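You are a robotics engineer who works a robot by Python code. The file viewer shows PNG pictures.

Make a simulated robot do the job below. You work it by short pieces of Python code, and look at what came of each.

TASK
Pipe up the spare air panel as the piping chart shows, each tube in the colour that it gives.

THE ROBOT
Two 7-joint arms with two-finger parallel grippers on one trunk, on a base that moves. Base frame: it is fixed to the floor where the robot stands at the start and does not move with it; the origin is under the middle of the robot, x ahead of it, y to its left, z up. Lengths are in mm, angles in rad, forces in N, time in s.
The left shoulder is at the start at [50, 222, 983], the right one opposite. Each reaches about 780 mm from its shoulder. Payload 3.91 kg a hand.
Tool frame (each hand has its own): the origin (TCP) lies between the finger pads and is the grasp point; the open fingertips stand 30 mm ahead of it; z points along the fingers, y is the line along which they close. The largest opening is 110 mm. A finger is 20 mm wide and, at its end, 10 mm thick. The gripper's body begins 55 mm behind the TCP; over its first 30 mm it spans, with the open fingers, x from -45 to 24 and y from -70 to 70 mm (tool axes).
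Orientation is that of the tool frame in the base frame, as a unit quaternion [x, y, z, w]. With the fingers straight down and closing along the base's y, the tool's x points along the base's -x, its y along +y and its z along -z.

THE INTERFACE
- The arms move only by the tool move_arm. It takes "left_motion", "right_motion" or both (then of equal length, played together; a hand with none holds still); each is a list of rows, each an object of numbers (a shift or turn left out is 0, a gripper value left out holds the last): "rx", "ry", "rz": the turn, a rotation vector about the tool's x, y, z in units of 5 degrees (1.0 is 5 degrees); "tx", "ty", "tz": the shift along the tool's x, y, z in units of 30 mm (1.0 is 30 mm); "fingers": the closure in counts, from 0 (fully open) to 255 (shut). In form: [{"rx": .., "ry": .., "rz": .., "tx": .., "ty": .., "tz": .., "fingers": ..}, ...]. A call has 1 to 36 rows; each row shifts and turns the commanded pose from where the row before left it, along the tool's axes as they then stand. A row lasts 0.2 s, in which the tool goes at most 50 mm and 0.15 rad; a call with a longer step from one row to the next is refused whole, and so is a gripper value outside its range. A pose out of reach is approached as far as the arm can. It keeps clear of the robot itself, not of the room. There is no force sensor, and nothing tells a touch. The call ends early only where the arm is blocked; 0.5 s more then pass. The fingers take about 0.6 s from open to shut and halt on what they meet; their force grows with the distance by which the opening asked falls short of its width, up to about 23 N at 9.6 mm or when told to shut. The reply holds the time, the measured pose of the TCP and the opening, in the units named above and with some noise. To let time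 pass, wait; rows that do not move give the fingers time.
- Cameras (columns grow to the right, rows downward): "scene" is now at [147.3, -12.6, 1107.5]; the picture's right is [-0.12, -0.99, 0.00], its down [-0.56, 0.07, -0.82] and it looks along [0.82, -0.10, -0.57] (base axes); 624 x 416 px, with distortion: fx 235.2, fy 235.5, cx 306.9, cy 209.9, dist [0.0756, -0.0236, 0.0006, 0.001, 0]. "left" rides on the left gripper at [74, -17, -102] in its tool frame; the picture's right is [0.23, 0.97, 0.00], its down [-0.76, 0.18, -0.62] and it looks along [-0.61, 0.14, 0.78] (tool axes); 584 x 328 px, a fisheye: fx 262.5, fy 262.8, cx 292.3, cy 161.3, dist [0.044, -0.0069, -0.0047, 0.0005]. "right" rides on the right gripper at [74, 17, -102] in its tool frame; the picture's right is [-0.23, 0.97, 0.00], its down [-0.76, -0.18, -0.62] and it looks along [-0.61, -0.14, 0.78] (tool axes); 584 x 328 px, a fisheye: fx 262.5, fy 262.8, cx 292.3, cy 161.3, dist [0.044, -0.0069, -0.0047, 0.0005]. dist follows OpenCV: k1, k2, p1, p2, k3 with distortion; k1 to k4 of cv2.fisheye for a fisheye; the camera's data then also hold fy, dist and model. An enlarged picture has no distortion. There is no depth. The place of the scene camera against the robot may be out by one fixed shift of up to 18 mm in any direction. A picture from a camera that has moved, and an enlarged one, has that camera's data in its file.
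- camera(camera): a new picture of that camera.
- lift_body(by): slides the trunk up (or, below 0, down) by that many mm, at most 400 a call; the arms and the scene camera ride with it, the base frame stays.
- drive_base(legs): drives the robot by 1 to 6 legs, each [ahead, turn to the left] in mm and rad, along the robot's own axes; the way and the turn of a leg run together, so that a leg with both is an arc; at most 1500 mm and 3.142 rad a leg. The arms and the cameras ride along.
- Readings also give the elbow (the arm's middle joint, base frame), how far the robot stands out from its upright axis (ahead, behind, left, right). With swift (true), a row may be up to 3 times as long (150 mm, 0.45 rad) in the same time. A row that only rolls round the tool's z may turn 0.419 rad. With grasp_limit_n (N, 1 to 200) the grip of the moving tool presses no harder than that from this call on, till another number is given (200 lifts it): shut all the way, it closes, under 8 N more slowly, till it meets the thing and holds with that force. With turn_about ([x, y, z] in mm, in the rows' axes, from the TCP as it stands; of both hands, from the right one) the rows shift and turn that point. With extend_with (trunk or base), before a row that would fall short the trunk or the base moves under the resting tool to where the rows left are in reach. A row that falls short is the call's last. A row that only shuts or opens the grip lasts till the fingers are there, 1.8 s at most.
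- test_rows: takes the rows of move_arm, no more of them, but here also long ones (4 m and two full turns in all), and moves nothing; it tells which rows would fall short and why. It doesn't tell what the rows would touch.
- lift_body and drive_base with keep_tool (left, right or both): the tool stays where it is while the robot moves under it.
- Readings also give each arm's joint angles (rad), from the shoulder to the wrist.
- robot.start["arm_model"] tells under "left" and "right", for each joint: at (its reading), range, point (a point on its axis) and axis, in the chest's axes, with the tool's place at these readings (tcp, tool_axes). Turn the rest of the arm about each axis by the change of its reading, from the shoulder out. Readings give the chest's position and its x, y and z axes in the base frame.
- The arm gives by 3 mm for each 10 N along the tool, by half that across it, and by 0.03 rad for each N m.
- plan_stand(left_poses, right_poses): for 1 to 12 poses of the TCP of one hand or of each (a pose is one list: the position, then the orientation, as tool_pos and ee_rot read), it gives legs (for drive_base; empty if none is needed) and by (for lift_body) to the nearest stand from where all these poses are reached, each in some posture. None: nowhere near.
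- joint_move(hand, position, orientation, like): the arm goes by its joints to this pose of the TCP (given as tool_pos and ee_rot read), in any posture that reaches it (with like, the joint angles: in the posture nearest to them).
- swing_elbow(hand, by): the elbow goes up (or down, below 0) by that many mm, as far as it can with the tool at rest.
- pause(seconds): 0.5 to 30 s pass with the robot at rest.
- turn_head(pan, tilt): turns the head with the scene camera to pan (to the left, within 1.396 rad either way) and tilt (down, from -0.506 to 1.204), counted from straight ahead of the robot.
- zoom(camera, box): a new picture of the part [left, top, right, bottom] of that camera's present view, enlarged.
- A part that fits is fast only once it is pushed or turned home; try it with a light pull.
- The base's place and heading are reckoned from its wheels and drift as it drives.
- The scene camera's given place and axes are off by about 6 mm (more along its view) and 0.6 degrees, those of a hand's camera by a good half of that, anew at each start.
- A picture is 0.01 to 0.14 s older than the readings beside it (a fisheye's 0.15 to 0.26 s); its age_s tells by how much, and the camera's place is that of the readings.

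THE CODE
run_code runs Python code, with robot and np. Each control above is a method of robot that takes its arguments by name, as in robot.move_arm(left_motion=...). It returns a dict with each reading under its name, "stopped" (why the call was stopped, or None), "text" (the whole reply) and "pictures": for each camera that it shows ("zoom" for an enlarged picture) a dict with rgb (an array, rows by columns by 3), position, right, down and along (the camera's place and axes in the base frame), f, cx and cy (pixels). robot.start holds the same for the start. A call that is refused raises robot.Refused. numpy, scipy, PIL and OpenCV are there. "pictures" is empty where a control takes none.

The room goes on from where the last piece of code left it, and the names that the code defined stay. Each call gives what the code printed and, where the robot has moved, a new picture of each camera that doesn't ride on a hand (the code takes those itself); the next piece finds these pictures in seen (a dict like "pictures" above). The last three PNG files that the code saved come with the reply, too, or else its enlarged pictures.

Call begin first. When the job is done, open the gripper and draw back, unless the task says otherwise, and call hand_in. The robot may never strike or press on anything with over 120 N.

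Request:
begin()

```text
The code runs in /workdir/runs/start0.
clock: 0.0
left_tool_pos: [402.7, -14.5, 1135.2]
left_ee_rot: [0.0, 1.0, 0.0, 0.0]
left_finger_gap: 109.9
left_joint angles: [2.349, -0.016, -1.592, 0.885, 2.238, -2.011, 1.047]
left_elbow: [261.3, 195.2, 1189.2]
right_tool_pos: [364.9, -288.3, 1071.7]
right_ee_rot: [0.001, 1.0, 0.0, 0.0]
right_finger_gap: 110.0
right_joint angles: [-0.258, 2.354, 0.71, 1.655, -0.775, 1.766, -2.583]
right_elbow: [119.1, -425.5, 1188.7]
trunk travel left (down, up): [-225.0, 257.0]
robot x, y, heading: [1.3, 3.0, 0.003]
stands out: [450.0, 293.0, 293.0, 498.0]
chest position: [-0.3, -0.2, 982.6]
chest axes: [[1.0, 0.0, 0.0], [0.0, 1.0, 0.0], [0.0, 0.0, 1.0]]
head pan, tilt: [-0.117, 0.602]
at 0 s; pictures: scene
```

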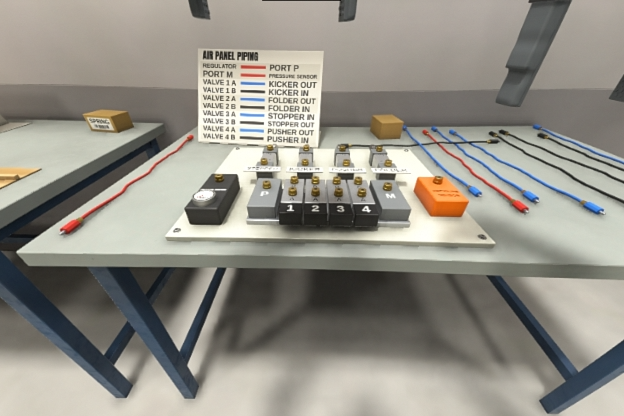

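```python
from PIL import Image
import os, json
print(robot.start.keys())
print(robot.start["arm_model"])
def save(p,name): Image.fromarray(p['rgb']).save(name)
r=robot.zoom(camera="scene", box=[180,40,340,150]); save(r['pictures']['zoom'],'z1.png')
print({k:v for k,v in r['pictures']['zoom'].items() if k!='rgb'}, r['pictures']['zoom']['rgb'].shape)
r=robot.zoom(camera="scene", box=[160,120,500,260]); save(r['pictures']['zoom'],'z2.png')
r=robot.zoom(camera="scene", box=[380,100,624,260]); save(r['pictures']['zoom'],'z3.png')
print(r['text'])
```

```text
dict_keys(['stopped', 'text', 'clock', 'left_tool_pos', 'left_ee_rot', 'left_finger_gap', 'left_joint angles', 'left_elbow', 'right_tool_pos', 'right_ee_rot', 'right_finger_gap', 'right_joint angles', 'right_elbow', 'trunk travel left (down, up)', 'robot x, y, heading', 'stands out', 'chest position', 'chest axes', 'head pan, tilt', 'pictures', 'arm_model'])
{'left': {'at': [2.34991, -0.01536, -1.59122, 0.88471, 2.23751, -2.0101, 1.0472], 'range': [[-1.15192, 2.96706], [-0.40143, 2.56563], [-2.56563, 2.56563], [0.03491, 2.51327], [-2.86234, 2.86234], [-2.00713, 2.00713], [-3.00197, 3.00197]], 'point': [[50.0, 157.8, 0.0], [50.0, 222.2, 0.0], [113.5, 220.9, 62.7], [261.8, 197.7, 208.6], [314.6, 137.9, 259.0], [403.4, -15.4, 342.3], [403.4, -15.5, 287.3]], 'axis': [[0.0, -1.0, 0.0], [-0.7026, 0.0, 0.7116], [-0.7115, 0.0154, -0.7025], [0.7027, 0.0205, -0.7112], [-0.4535, 0.7832, -0.4255], [-0.8654, -0.5011, 0.0], [-0.0001, 0.0002, 1.0]], 'slides': [False, False, False, False, False, False, False], 'tcp': [403.4, -15.5, 152.3], 'tool_axes': [[-1.0, -0.0013, -0.0001], [-0.0013, 1.0, -0.0002], [0.0001, -0.0002, -1.0]]}, 'right': {'at': [-0.25813, 2.3541, 0.71035, 1.65527, -0.77545, 1.76697, -2.58361], 'range': [[-1.15192, 2.96706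], [-0.40143, 2.56563], [-2.56563, 2.56563], [0.03491, 2.51327], [-2.86234, 2.86234], [-2.00713, 2.00713], [-3.00197, 3.00197]], 'point': [[50.0, -157.8, 0.0], [50.0, -222.2, 0.0], [66.1, -285.5, 60.9], [120.6, -423.9, 208.1], [202.4, -389.5, 240.1], [365.5, -288.0, 278.2], [365.5, -288.1, 223.2]], 'axis': [[0.0, -1.0, 0.0], [-0.9669, 0.0, 0.2553], [0.1802, -0.7086, 0.6822], [-0.4934, 0.5349, 0.6859], [0.8327, 0.5182, 0.1948], [-0.5282, 0.8491, -0.0009], [0.0005, -0.0008, -1.0]], 'slides': [False, False, False, False, False, False, False], 'tcp': [365.6, -288.2, 88.2], 'tool_axes': [[-1.0, 0.0015, -0.0005], [0.0015, 1.0, -0.0008], [0.0005, -0.0008, -1.0]]}}
{'position': array([ 147.3,  -12.6, 1107.5]), 'right': array([-0.1169, -0.9931,  0.    ]), 'down': array([-0.5632,  0.0663, -0.8237]), 'along': array([ 0.818 , -0.0963, -0.5671]), 'f': 918.5, 'cx': 490.3, 'cy': 642.4, 'age_s': 0.046} (414, 624, 3)
2.64 times; it has an f, cx and cy of its own
at 0 s; pictures: z1.png, z2.png, z3.png
```

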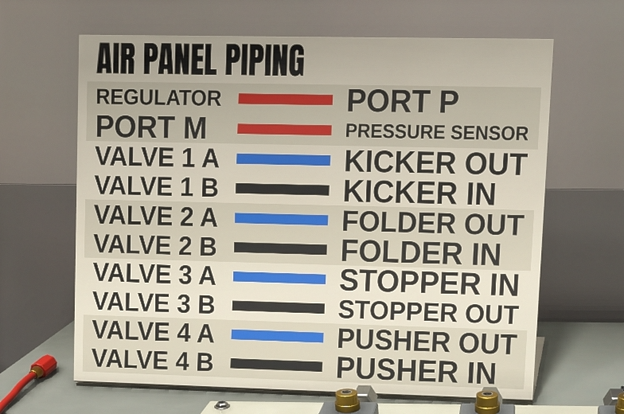

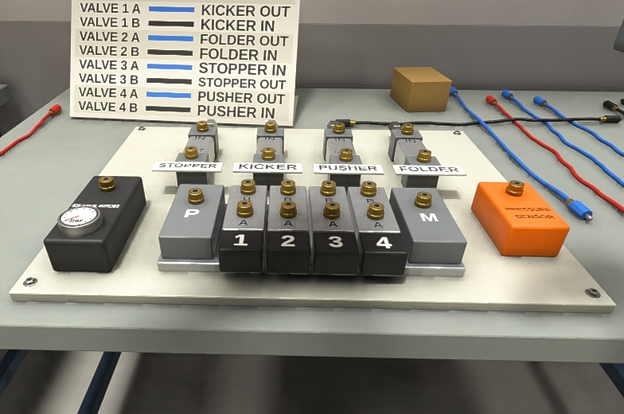

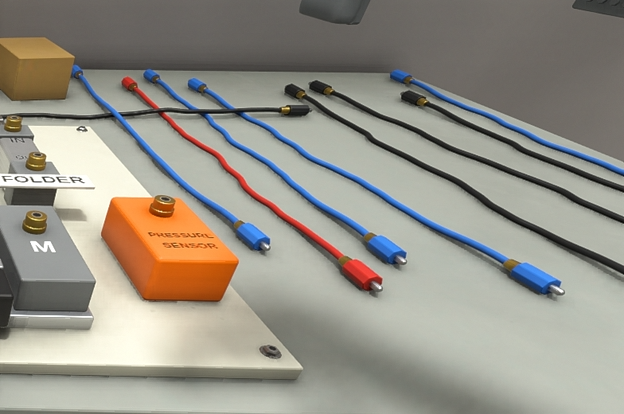

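```python
r=robot.zoom(camera="scene", box=[300,120,420,190]); save(r['pictures']['zoom'],'z1.png')
r=robot.camera(camera="left"); save(r['pictures']['left'],'l.png')
r=robot.camera(camera="right"); save(r['pictures']['right'],'r.png')
print({k:v for k,v in r['pictures']['right'].items() if k!='rgb'})
```

```text
{'position': array([ 292.7, -271.9, 1172. ]), 'right': array([ 2.281e-01,  9.736e-01, -7.000e-04]), 'down': array([ 0.7612, -0.1778,  0.6237]), 'along': array([ 0.6072, -0.1427, -0.7817]), 'f': 262.5, 'cx': 292.3, 'cy': 161.3, 'fy': 262.8, 'dist': array([ 0.044 , -0.0069, -0.0047,  0.0005]), 'model': 'fisheye', 'age_s': 0.256}
at 0 s; pictures: z1.png, l.png, r.png
```

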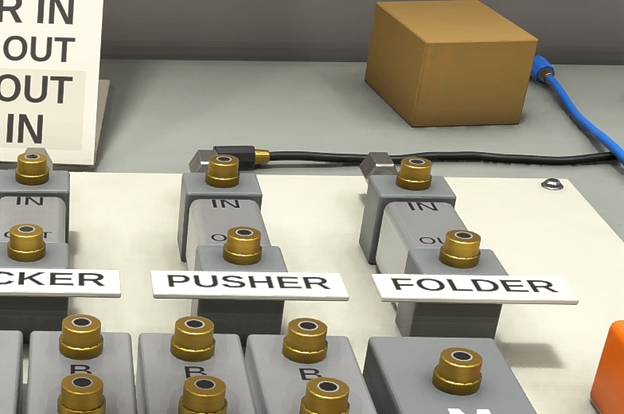

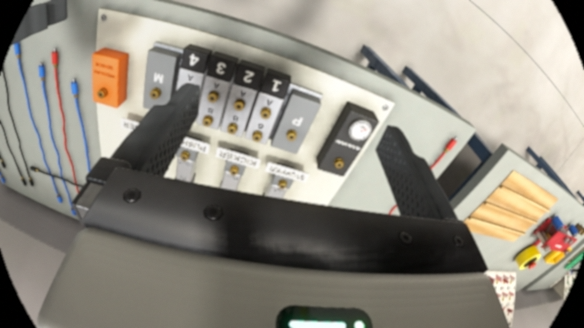

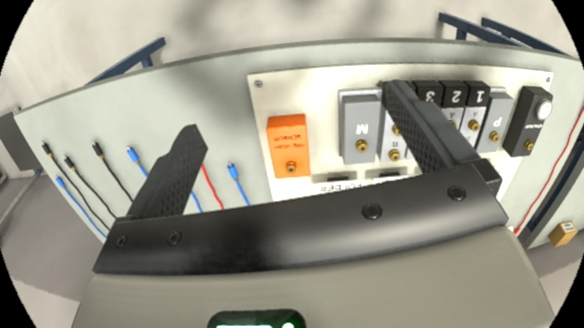

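```python
r=robot.turn_head(pan=-0.75,tilt=0.6); print(r['text']); save(r['pictures']['scene'],'a.png') if r['pictures'] else None
S1=robot.camera(camera="scene")['pictures']['scene']; save(S1,'a.png')
r=robot.zoom(camera="scene", box=[150,100,400,270]); save(r['pictures']['zoom'],'z1.png'); Z1=r['pictures']['zoom']
r=robot.zoom(camera="scene", box=[300,100,550,270]); save(r['pictures']['zoom'],'z2.png'); Z2=r['pictures']['zoom']
```

```text
clock: 1.4
left_tool_pos: [402.7, -14.5, 1135.2]
left_ee_rot: [0.0, 1.0, 0.0, 0.0]
left_finger_gap: 109.9
left_joint angles: [2.349, -0.016, -1.592, 0.885, 2.238, -2.011, 1.047]
left_elbow: [261.3, 195.2, 1189.2]
right_tool_pos: [364.9, -288.3, 1071.7]
right_ee_rot: [0.001, 1.0, 0.0, 0.0]
right_finger_gap: 110.0
right_joint angles: [-0.258, 2.354, 0.71, 1.655, -0.775, 1.766, -2.583]
right_elbow: [119.1, -425.5, 1188.7]
trunk travel left (down, up): [-225.0, 257.0]
robot x, y, heading: [1.3, 3.0, 0.003]
stands out: [450.0, 293.0, 293.0, 498.0]
chest position: [-0.3, -0.2, 982.6]
chest axes: [[1.0, 0.0, 0.0], [0.0, 1.0, 0.0], [0.0, 0.0, 1.0]]
head pan, tilt: [-0.75, 0.599]
at 1 s; pictures: scene, a.png, z1.png, z2.png
```

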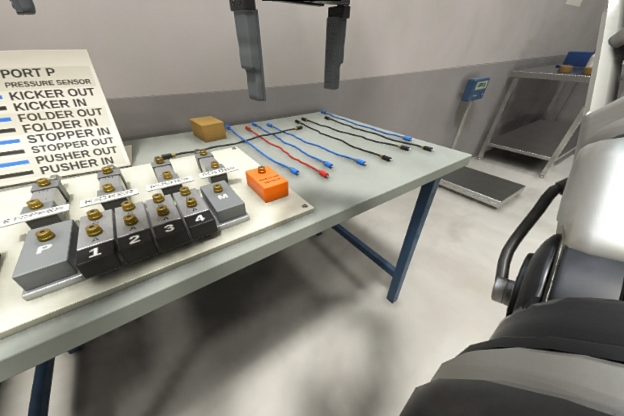

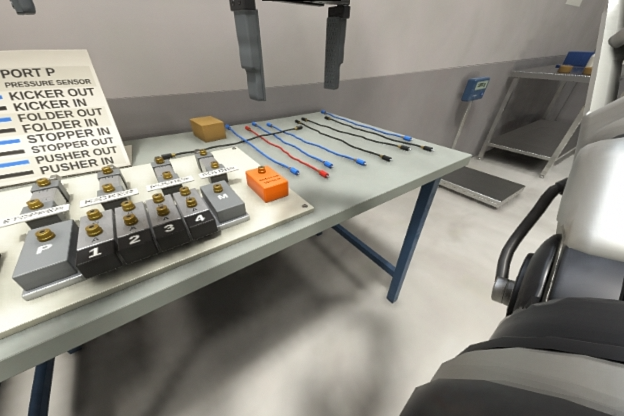

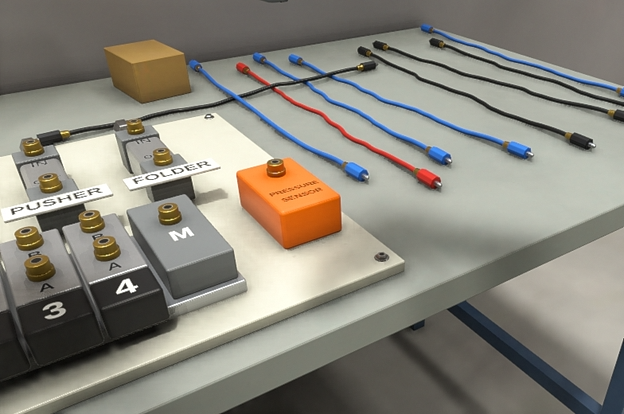

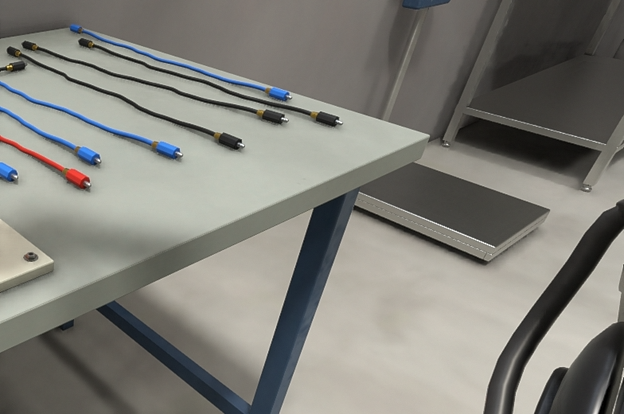

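```python
lib = r'''
import numpy as np, cv2
from PIL import Image, ImageDraw
from scipy.spatial.transform import Rotation as Rot
np.set_printoptions(precision=3, suppress=True, linewidth=160)
def save(p,name,s=1):
    im=Image.fromarray(p['rgb'] if isinstance(p,dict) else p)
    if s!=1: im=im.resize((int(im.width*s),int(im.height*s)),Image.LANCZOS)
    im.save(name)
def camR(p):
    R=np.array([p['right'],p['down'],p['along']],float).T
    u,s,vt=np.linalg.svd(R); return u@vt
def Kof(p): return np.array([[p['f'],0,p['cx']],[0,p.get('fy',p['f']),p['cy']],[0,0,1.]])
def ray(p,uv):
    pts=np.array(uv,float).reshape(-1,1,2)
    if p.get('model')=='fisheye': n=cv2.fisheye.undistortPoints(pts,Kof(p),np.array(p['dist'],float))
    elif p.get('dist') is not None: n=cv2.undistortPointsIter(pts,Kof(p),np.array(p['dist'],float),None,None,(3,50,1e-9))
    else: n=((pts-[p['cx'],p['cy']])/[p['f'],p.get('fy',p['f'])])
    n=n.reshape(-1,2); d=np.c_[n,np.ones(len(n))]@camR(p).T
    d/=np.linalg.norm(d,axis=1)[:,None]
    return d if np.ndim(uv)>1 else d[0]
def proj(p,X):
    X2=np.array(X,float).reshape(-1,3); c=(X2-p['position'])@camR(p)
    if p.get('model')=='fisheye':
        r=np.hypot(c[:,0],c[:,1]); th=np.arctan2(r,c[:,2]); k=p['dist']
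        td=th*(1+k[0]*th**2+k[1]*th**4+k[2]*th**6+k[3]*th**8)
        uv=c[:,:2]/np.maximum(r,1e-9)[:,None]*td[:,None]*[p['f'],p['fy']]+[p['cx'],p['cy']]
    elif p.get('dist') is not None:
        uv=cv2.projectPoints(c,np.zeros(3),np.zeros(3),Kof(p),np.array(p['dist'],float))[0].reshape(-1,2)
    else: uv=c[:,:2]/c[:,2:]*[p['f'],p.get('fy',p['f'])]+[p['cx'],p['cy']]
    return uv if np.ndim(X)>1 else uv[0]
def onz(p,uv,z):
    d=ray(p,uv); o=np.array(p['position'])
    return o+d*((z-o[2])/d[...,2:3]) if np.ndim(uv)>1 else o+d*(z-o[2])/d[2]
def tri(obs):
    A=np.zeros((3,3));b=np.zeros(3)
    for p,uv in obs:
        d=ray(p,uv);M=np.eye(3)-np.outer(d,d);A+=M;b+=M@p['position']
    X=np.linalg.solve(A,b)
    return X,[float(round(np.linalg.norm(np.cross(X-p['position'],ray(p,uv))),1)) for p,uv in obs]
'''
open('lib1.py','w').write(lib); exec(lib)
S0=robot.start['pictures']['scene']
print({k:v for k,v in S0.items() if k!='rgb'})
r=robot.turn_head(pan=-0.117,tilt=0.602)
ZA=robot.zoom(camera="scene", box=[160,120,500,260])['pictures']['zoom']
r=robot.lift_body(by=230); print(r['text'])
r=robot.turn_head(pan=-0.117,tilt=0.85)
S2=robot.camera(camera="scene")['pictures']['scene']
save(ZA,'za.png',2);save(S2,'s2.png',2)
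```

```text
{'position': array([ 147.3,  -12.6, 1107.5]), 'right': array([-0.117, -0.993,  0.   ]), 'down': array([-0.563,  0.066, -0.824]), 'along': array([ 0.818, -0.096, -0.567]), 'f': 235.2, 'cx': 306.9, 'cy': 209.9, 'fy': 235.5, 'dist': array([ 0.076, -0.024,  0.001,  0.001,  0.   ]), 'model': 'radial', 'age_s': 0.046}
clock: 6.2
left_tool_pos: [403.6, -16.2, 1363.8]
left_ee_rot: [0.0, 1.0, 0.0, 0.0]
left_finger_gap: 109.9
left_joint angles: [2.351, -0.017, -1.59, 0.881, 2.238, -2.012, 1.047]
left_elbow: [261.7, 197.1, 1421.9]
right_tool_pos: [365.7, -288.7, 1301.0]
right_ee_rot: [0.001, 1.0, 0.0, 0.0]
right_finger_gap: 110.0
right_joint angles: [-0.26, 2.354, 0.714, 1.651, -0.775, 1.772, -2.585]
right_elbow: [122.7, -426.5, 1423.2]
trunk travel left (down, up): [-455.0, 27.0]
robot x, y, heading: [1.3, 3.0, 0.003]
stands out: [450.0, 293.0, 293.0, 498.0]
chest position: [0.7, -0.5, 1211.8]
chest axes: [[1.0, 0.0, 0.0], [0.0, 1.0, 0.0], [0.0, 0.0, 1.0]]
head pan, tilt: [-0.119, 0.602]
at 7 s; pictures: scene, za.png, s2.png
```

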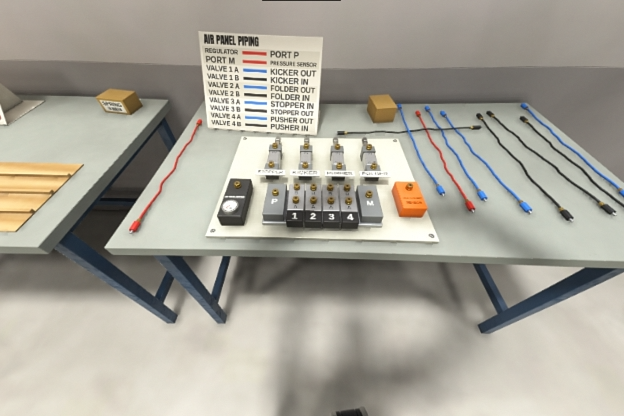

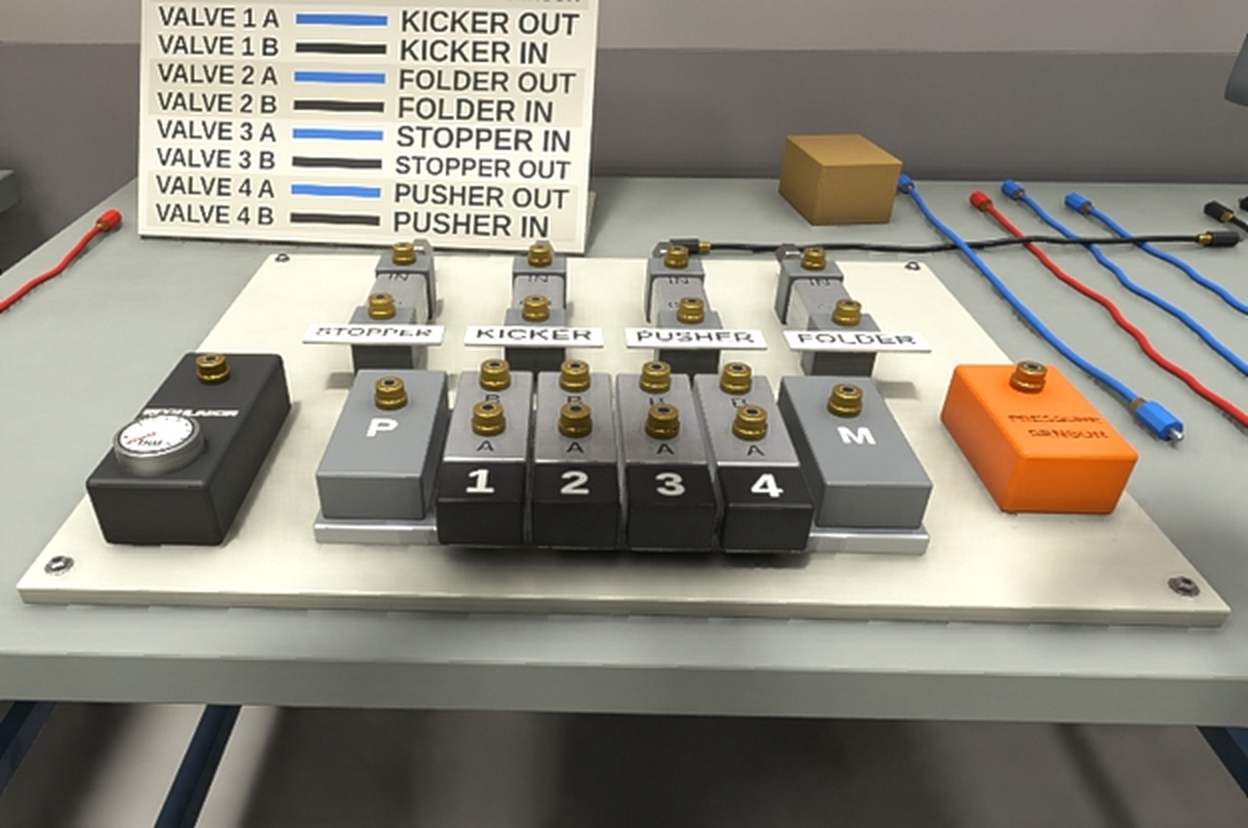

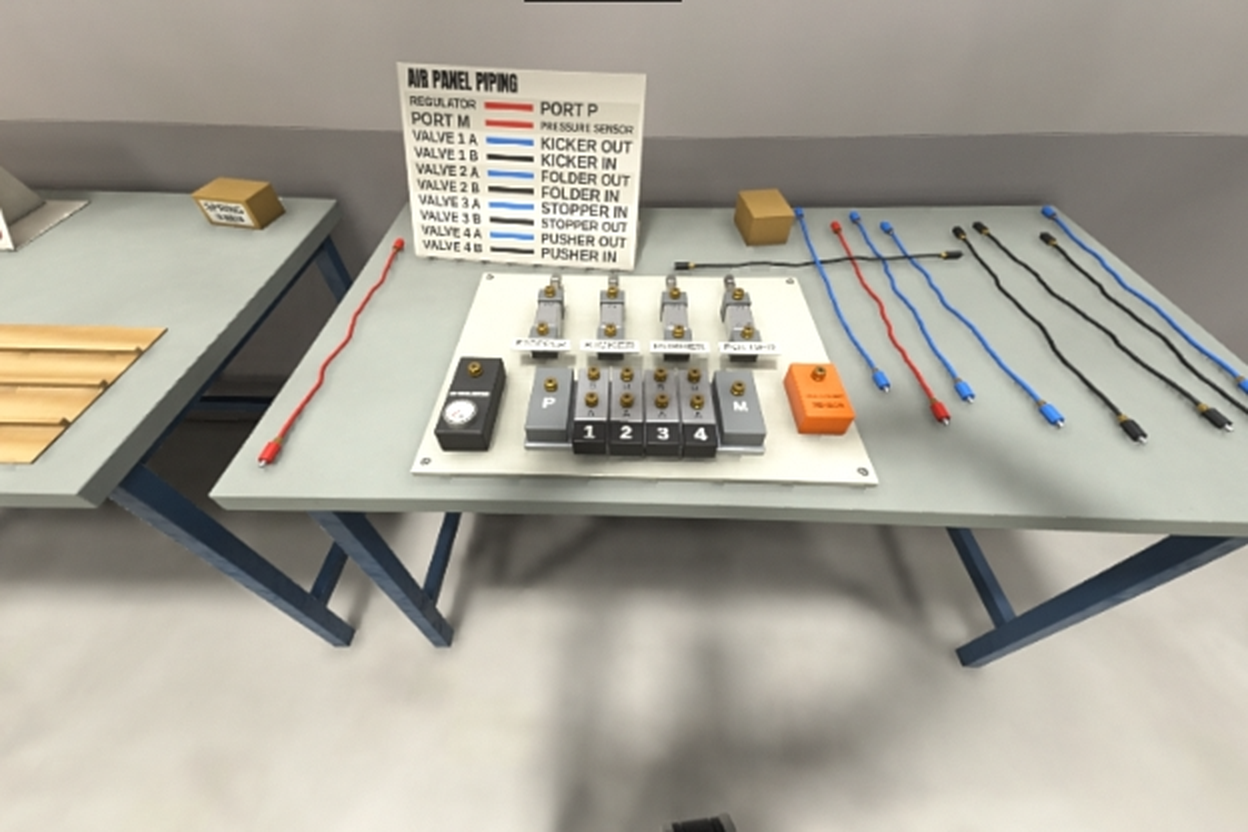

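```python
ZB=robot.zoom(camera="scene", box=[200,120,445,255])['pictures']['zoom']; save(ZB,'zb.png',2)
ZC=robot.zoom(camera="scene", box=[250,125,400,225])['pictures']['zoom']; save(ZC,'zc.png',2)
print({k:v for k,v in ZB.items() if k!='rgb'})
```

```text
{'position': array([ 133.2,  -11.1, 1310.7]), 'right': array([-0.118, -0.993,  0.   ]), 'down': array([-0.747,  0.089, -0.659]), 'along': array([ 0.654, -0.078, -0.752]), 'f': 611.0, 'cx': 273.9, 'cy': 264.0, 'age_s': 0.048}
at 7 s; pictures: zb.png, zc.png
```

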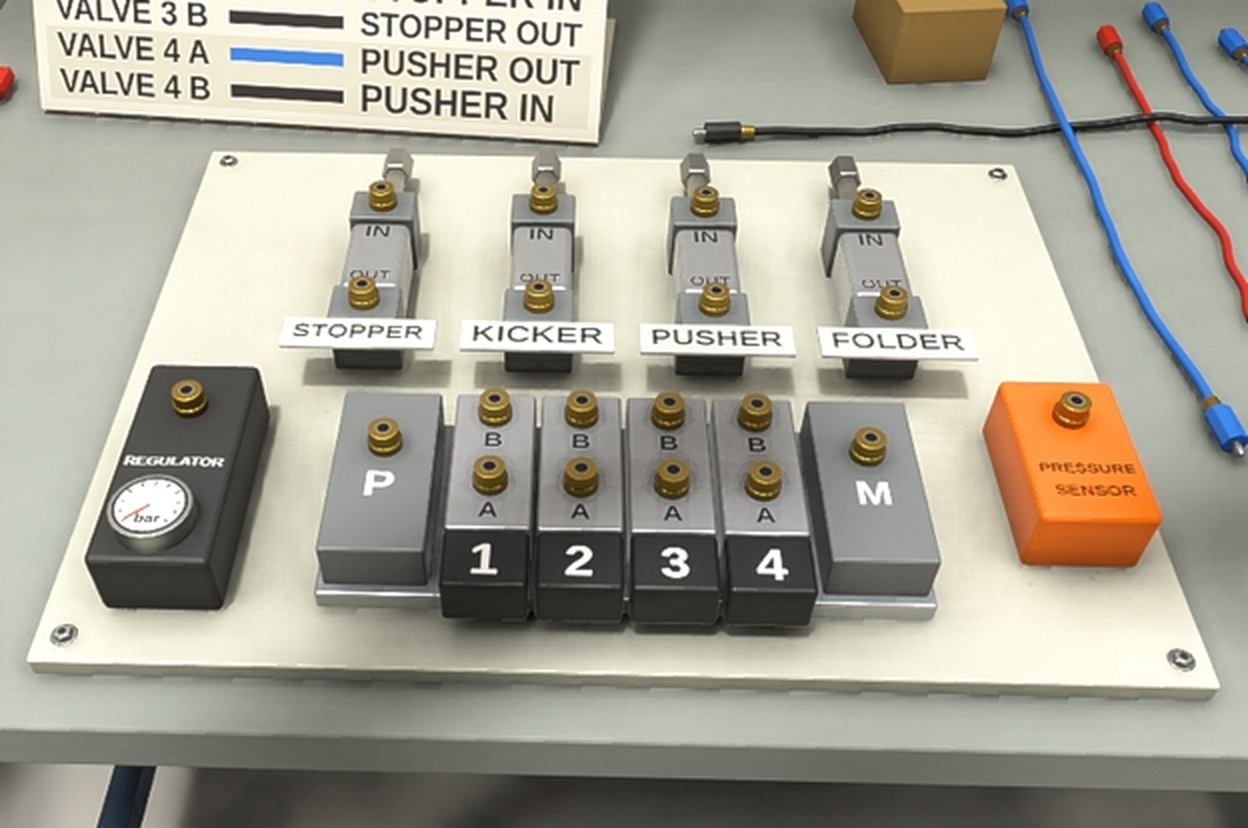

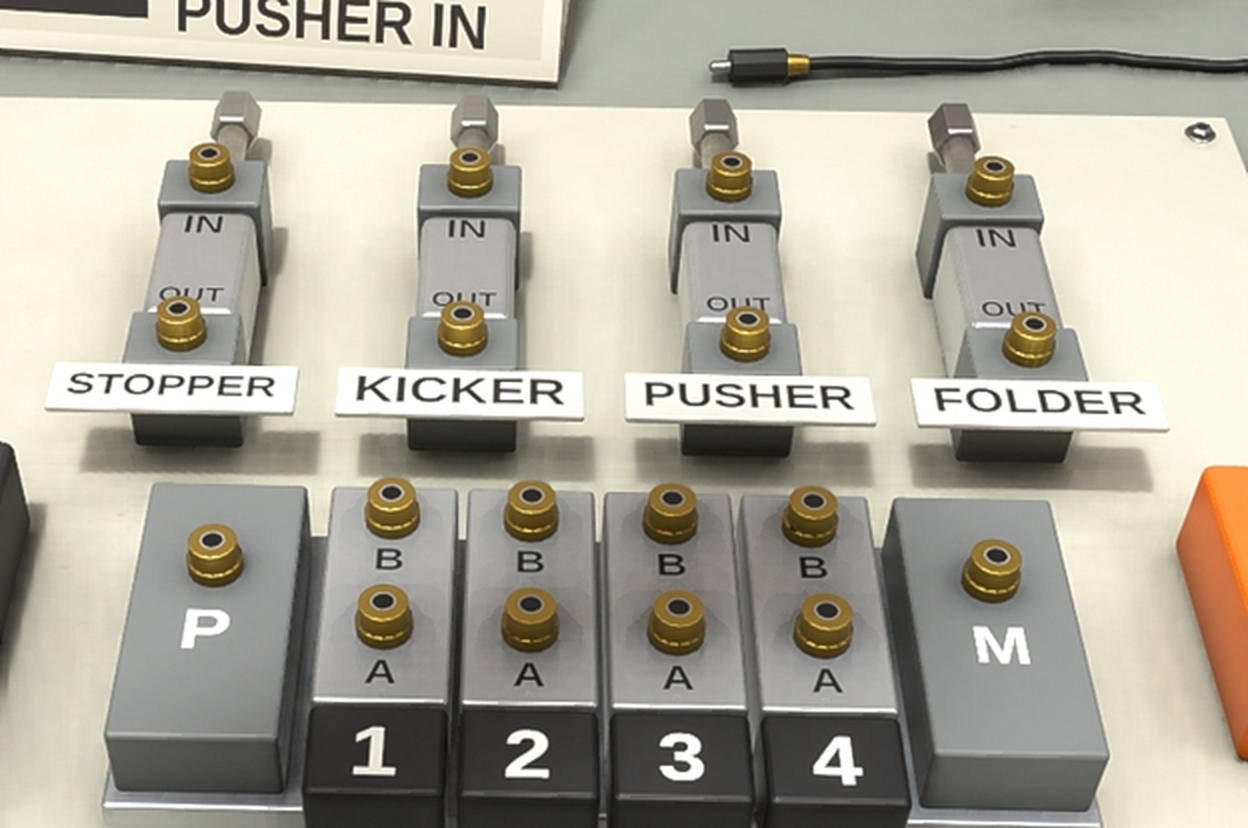

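```python
h=lambda u,v:((u+.5)/2-.5,(v+.5)/2-.5)
pa={'REG':(210,359),'P':(388,381),'1A':(487,406),'2A':(575,407),'3A':(663,409),'4A':(752,410),'1B':(493,365),'2B':(575,366),'3B':(656,367),'4B':(737,368),'M':(848,389),'PS':(1031,366),
'SO':(380,297),'KO':(535,299),'PO':(691,301),'FO':(849,303),'SI':(402,246),'KI':(540,248),'PI':(678,250),'FI':(815,251),
'c1':(19,592),'c2':(1229,611),'c3':(265,255),'c4':(925,262),'bluetip':(1178,435)}
pb={'REG':(186,389),'P':(382,428),'1A':(488,466),'2A':(581,467),'3A':(673,469),'4A':(765,471),'1B':(494,398),'2B':(582,399),'3B':(670,401),'4B':(758,403),'M':(871,437),'PS':(1076,400),
'SO':(361,284),'KO':(538,287),'PO':(716,290),'FO':(895,293),'SI':(381,188),'KI':(543,191),'PI':(706,193),'FI':(870,196),
'c1':(28,661),'c2':(1218,689),'c3':(213,152),'c4':(1013,165),'bluetip':(1240,452)}
P0={}
for k in pa:
    X,e=tri([(ZA,h(*pa[k])),(ZB,h(*pb[k]))]); P0[k]=X; print(k,X,e)
```

```text
REG [623.481 120.327 882.171] [0.8, 0.8]
P [580.441  19.809 884.266] [0.3, 0.3]
1A [549.031 -30.882 883.054] [0.1, 0.1]
2A [543.497 -75.779 882.568] [0.2, 0.2]
3A [ 537.682 -120.43   881.679] [0.0, 0.0]
4A [ 530.332 -164.741  882.317] [0.3, 0.3]
1B [599.589 -37.868 880.783] [0.5, 0.5]
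2B [594.156 -83.294 880.151] [0.1, 0.1]
3B [ 587.029 -128.085  880.421] [0.1, 0.1]
4B [ 579.967 -172.643  880.67 ] [0.2, 0.2]
M [ 547.965 -223.259  881.375] [0.4, 0.4]
PS [ 561.898 -335.772  881.349] [0.3, 0.3]
SO [699.297  28.103 883.569] [0.2, 0.2]
KO [685.626 -70.785 882.971] [0.2, 0.2]
PO [ 671.884 -169.936  882.399] [0.2, 0.2]
FO [ 657.761 -269.504  882.014] [0.1, 0.1]
SI [792.465  14.657 884.216] [0.7, 0.7]
KI [779.069 -84.605 883.221] [0.0, 0.0]
PI [ 767.259 -184.43   881.724] [0.3, 0.3]
FI [ 751.401 -282.716  882.407] [0.2, 0.2]
c1 [503.099 200.388 821.535] [1.1, 1.1]
c2 [ 416.523 -363.768  826.574] [0.6, 0.6]
c3 [927.08  136.848 834.853] [3.1, 3.1]
c4 [ 848.047 -425.983  832.574] [0.6, 0.6]
bluetip [ 565.437 -451.399  826.075] [0.4, 0.4]
at 7 s; pictures: none, as the robot has not moved
```

```python
import time
r=robot.turn_head(pan=-0.75,tilt=0.75)
S3=robot.camera(camera="scene")['pictures']['scene']
c=proj(S3,[540,-520,828]);print(c)
Z=robot.zoom(camera="scene", box=[int(c[0]-52),int(c[1]-35),int(c[0]+52),int(c[1]+35)])['pictures']['zoom']; save(Z,'z.png',2)
save(S3,'s3.png',2)
print([m for m in dir(robot) if not m.startswith('_')])
```

```text
[318.862 191.201]
['Refused', 'start']
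at 9 s; pictures: scene, z.png, s3.png
```

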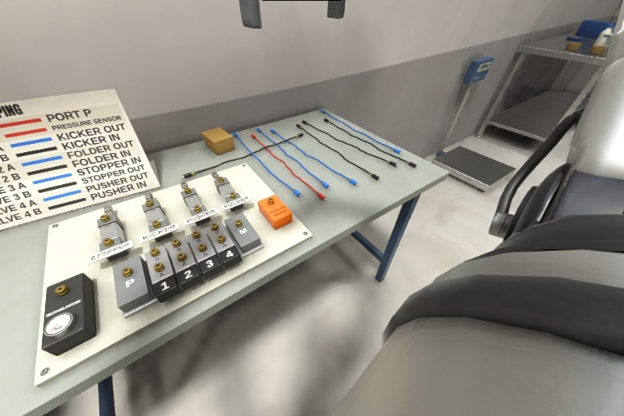

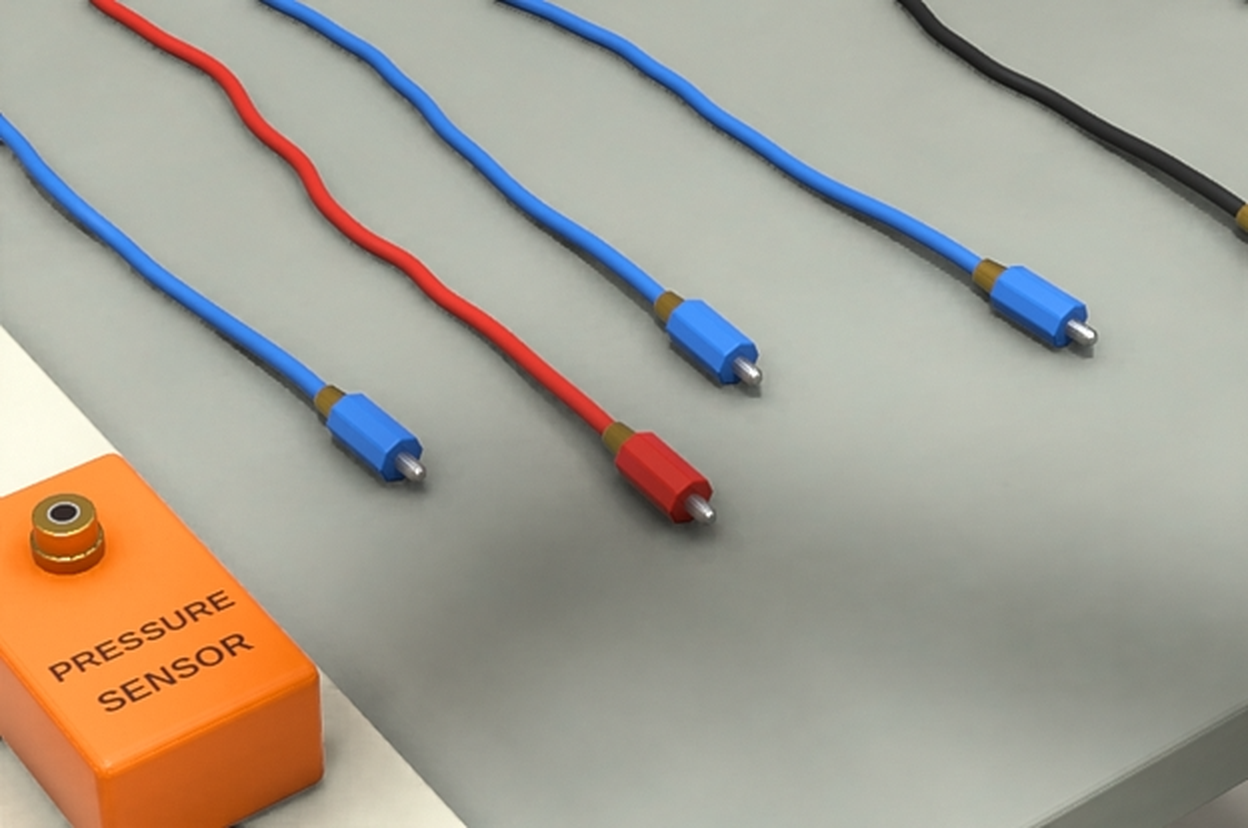

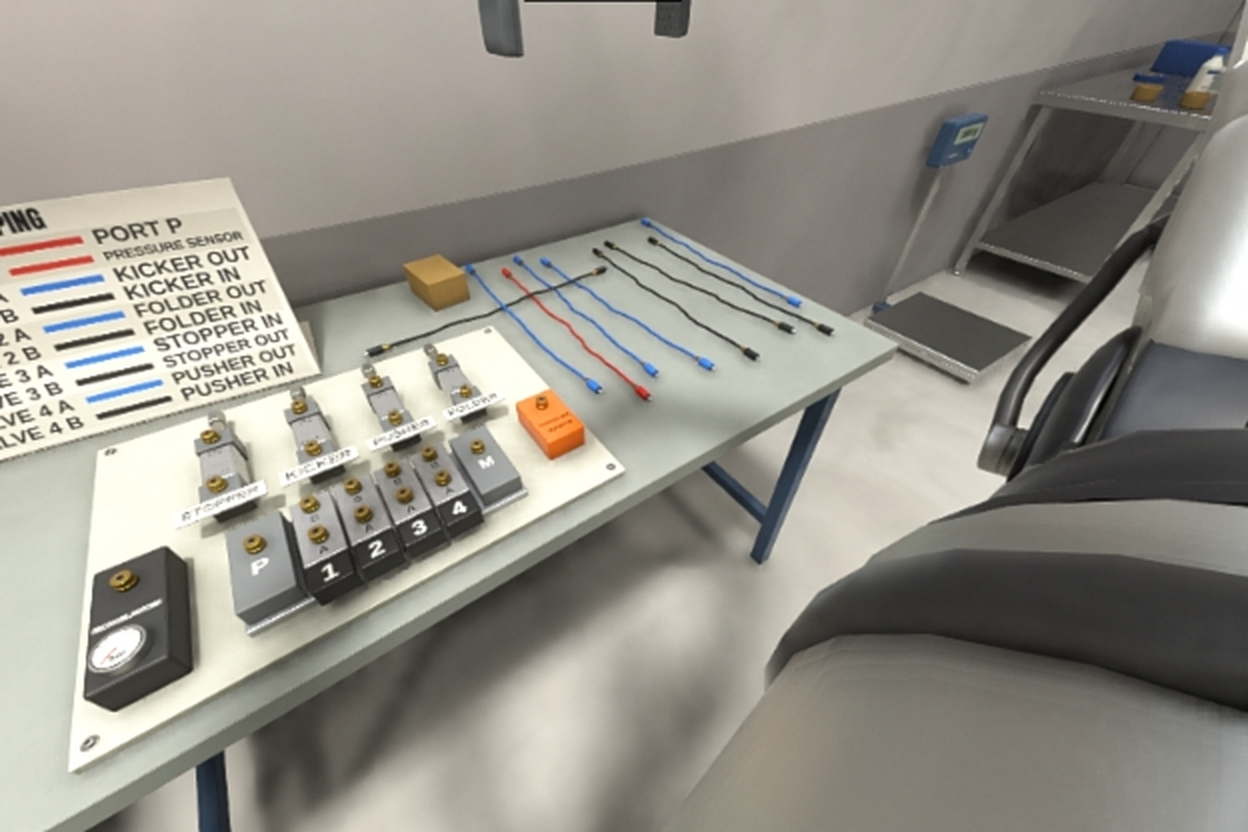

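```python
for n,a,b in [('b1',(597,388),(470,268)),('r',(643,394),(507,272)),('b2',(652,371),(518,261)),('b3',(706,364),(546,261)),('k1',(752,353),(599,251)),('k2',(785,327),(610,245)),('k3',(824,328),(653,240)),('b4',(793,301),(646,222)),('kx',(375,351),(600,271))]:
    A=onz(S3,h(*a),829);B=onz(S3,h(*b),829);print(n,A,B,np.linalg.norm(A-B))
print('redL',onz(S2,h(269,453),829),onz(S2,h(398,244),829))
print('table',[onz(S2,h(*p),820) for p in [(210,492),(408,207),(1052,207)]],onz(S3,h(897,343),820),onz(S3,h(647,219),820))
print('box',[onz(S2,h(*p),820) for p in [(747,246),(786,244)]],'chart',[onz(S2,h(*p),820) for p in [(415,259),(634,270)]])
# plug dims
for p in [(617,447),(693,503),(714,517),(606,430),(650,432),(616,466)]: print(p,onz(Z,h(*p),829))
r=robot.turn_head(pan=-0.8,tilt=0.0)
S4=robot.camera(camera="scene")['pictures']['scene'];save(S4,'s4.png',2)
r=robot.move_arm(right_motion=[{'fingers':209}]);print(r['right_finger_gap'])
S5=robot.camera(camera="scene")['pictures']['scene'];save(S5,'s5.png',2)
R5=robot.camera(camera="right")['pictures']['right'];save(R5,'r5.png',2)
```

```text
b1 [ 576.038 -459.678  829.   ] [1101.34  -533.839  829.   ] 530.5118441818047
r [ 513.391 -504.292  829.   ] [1028.475 -585.499  829.   ] 521.4456762496391
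b2 [ 546.139 -559.646  829.   ] [1058.831 -636.548  829.   ] 518.4274608649628
b3 [ 495.662 -642.991  829.   ] [1014.664 -685.551  829.   ] 520.7444913095898
k1 [ 460.598 -728.34   829.   ] [ 971.208 -814.932  829.   ] 517.9009140497293
k2 [ 468.34  -844.915  829.   ] [ 978.667 -858.48   829.   ] 510.5067516186736
k3 [ 416.157 -893.859  829.   ] [ 925.767 -958.964  829.   ] 513.7514376787113
b4 [ 512.244 -942.418  829.   ] [ 1021.387 -1031.202   829.   ] 516.8260087452851
kx [ 922.534 -238.333  829.   ] [ 889.477 -745.424  829.   ] 508.1676403559417
redL [549.745 373.366 829.   ] [1059.466  306.898  829.   ]
table [array([505.243, 426.453, 820.   ]), array([1236.914,  317.782,  820.   ]), array([ 1047.382, -1052.425,   820.   ])] [ 305.271 -955.597  820.   ] [ 1051.363 -1066.498   820.   ]
box [array([ 990.616, -381.277,  820.   ]), array([ 986.808, -459.744,  820.   ])] chart [array([1016.712,  271.724,  820.   ]), array([ 933.781, -144.028,  820.   ])]
(617, 447) [ 532.911 -505.112  829.   ]
(693, 503) [ 501.717 -503.268  829.   ]
(714, 517) [ 493.769 -503.216  829.   ]
(606, 430) [ 540.364 -508.166  829.   ]
(650, 432) [ 531.334 -516.56   829.   ]
(616, 466) [ 527.205 -499.062  829.   ]
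20.4
at 12 s; pictures: scene, s4.png, s5.png, r5.png
```

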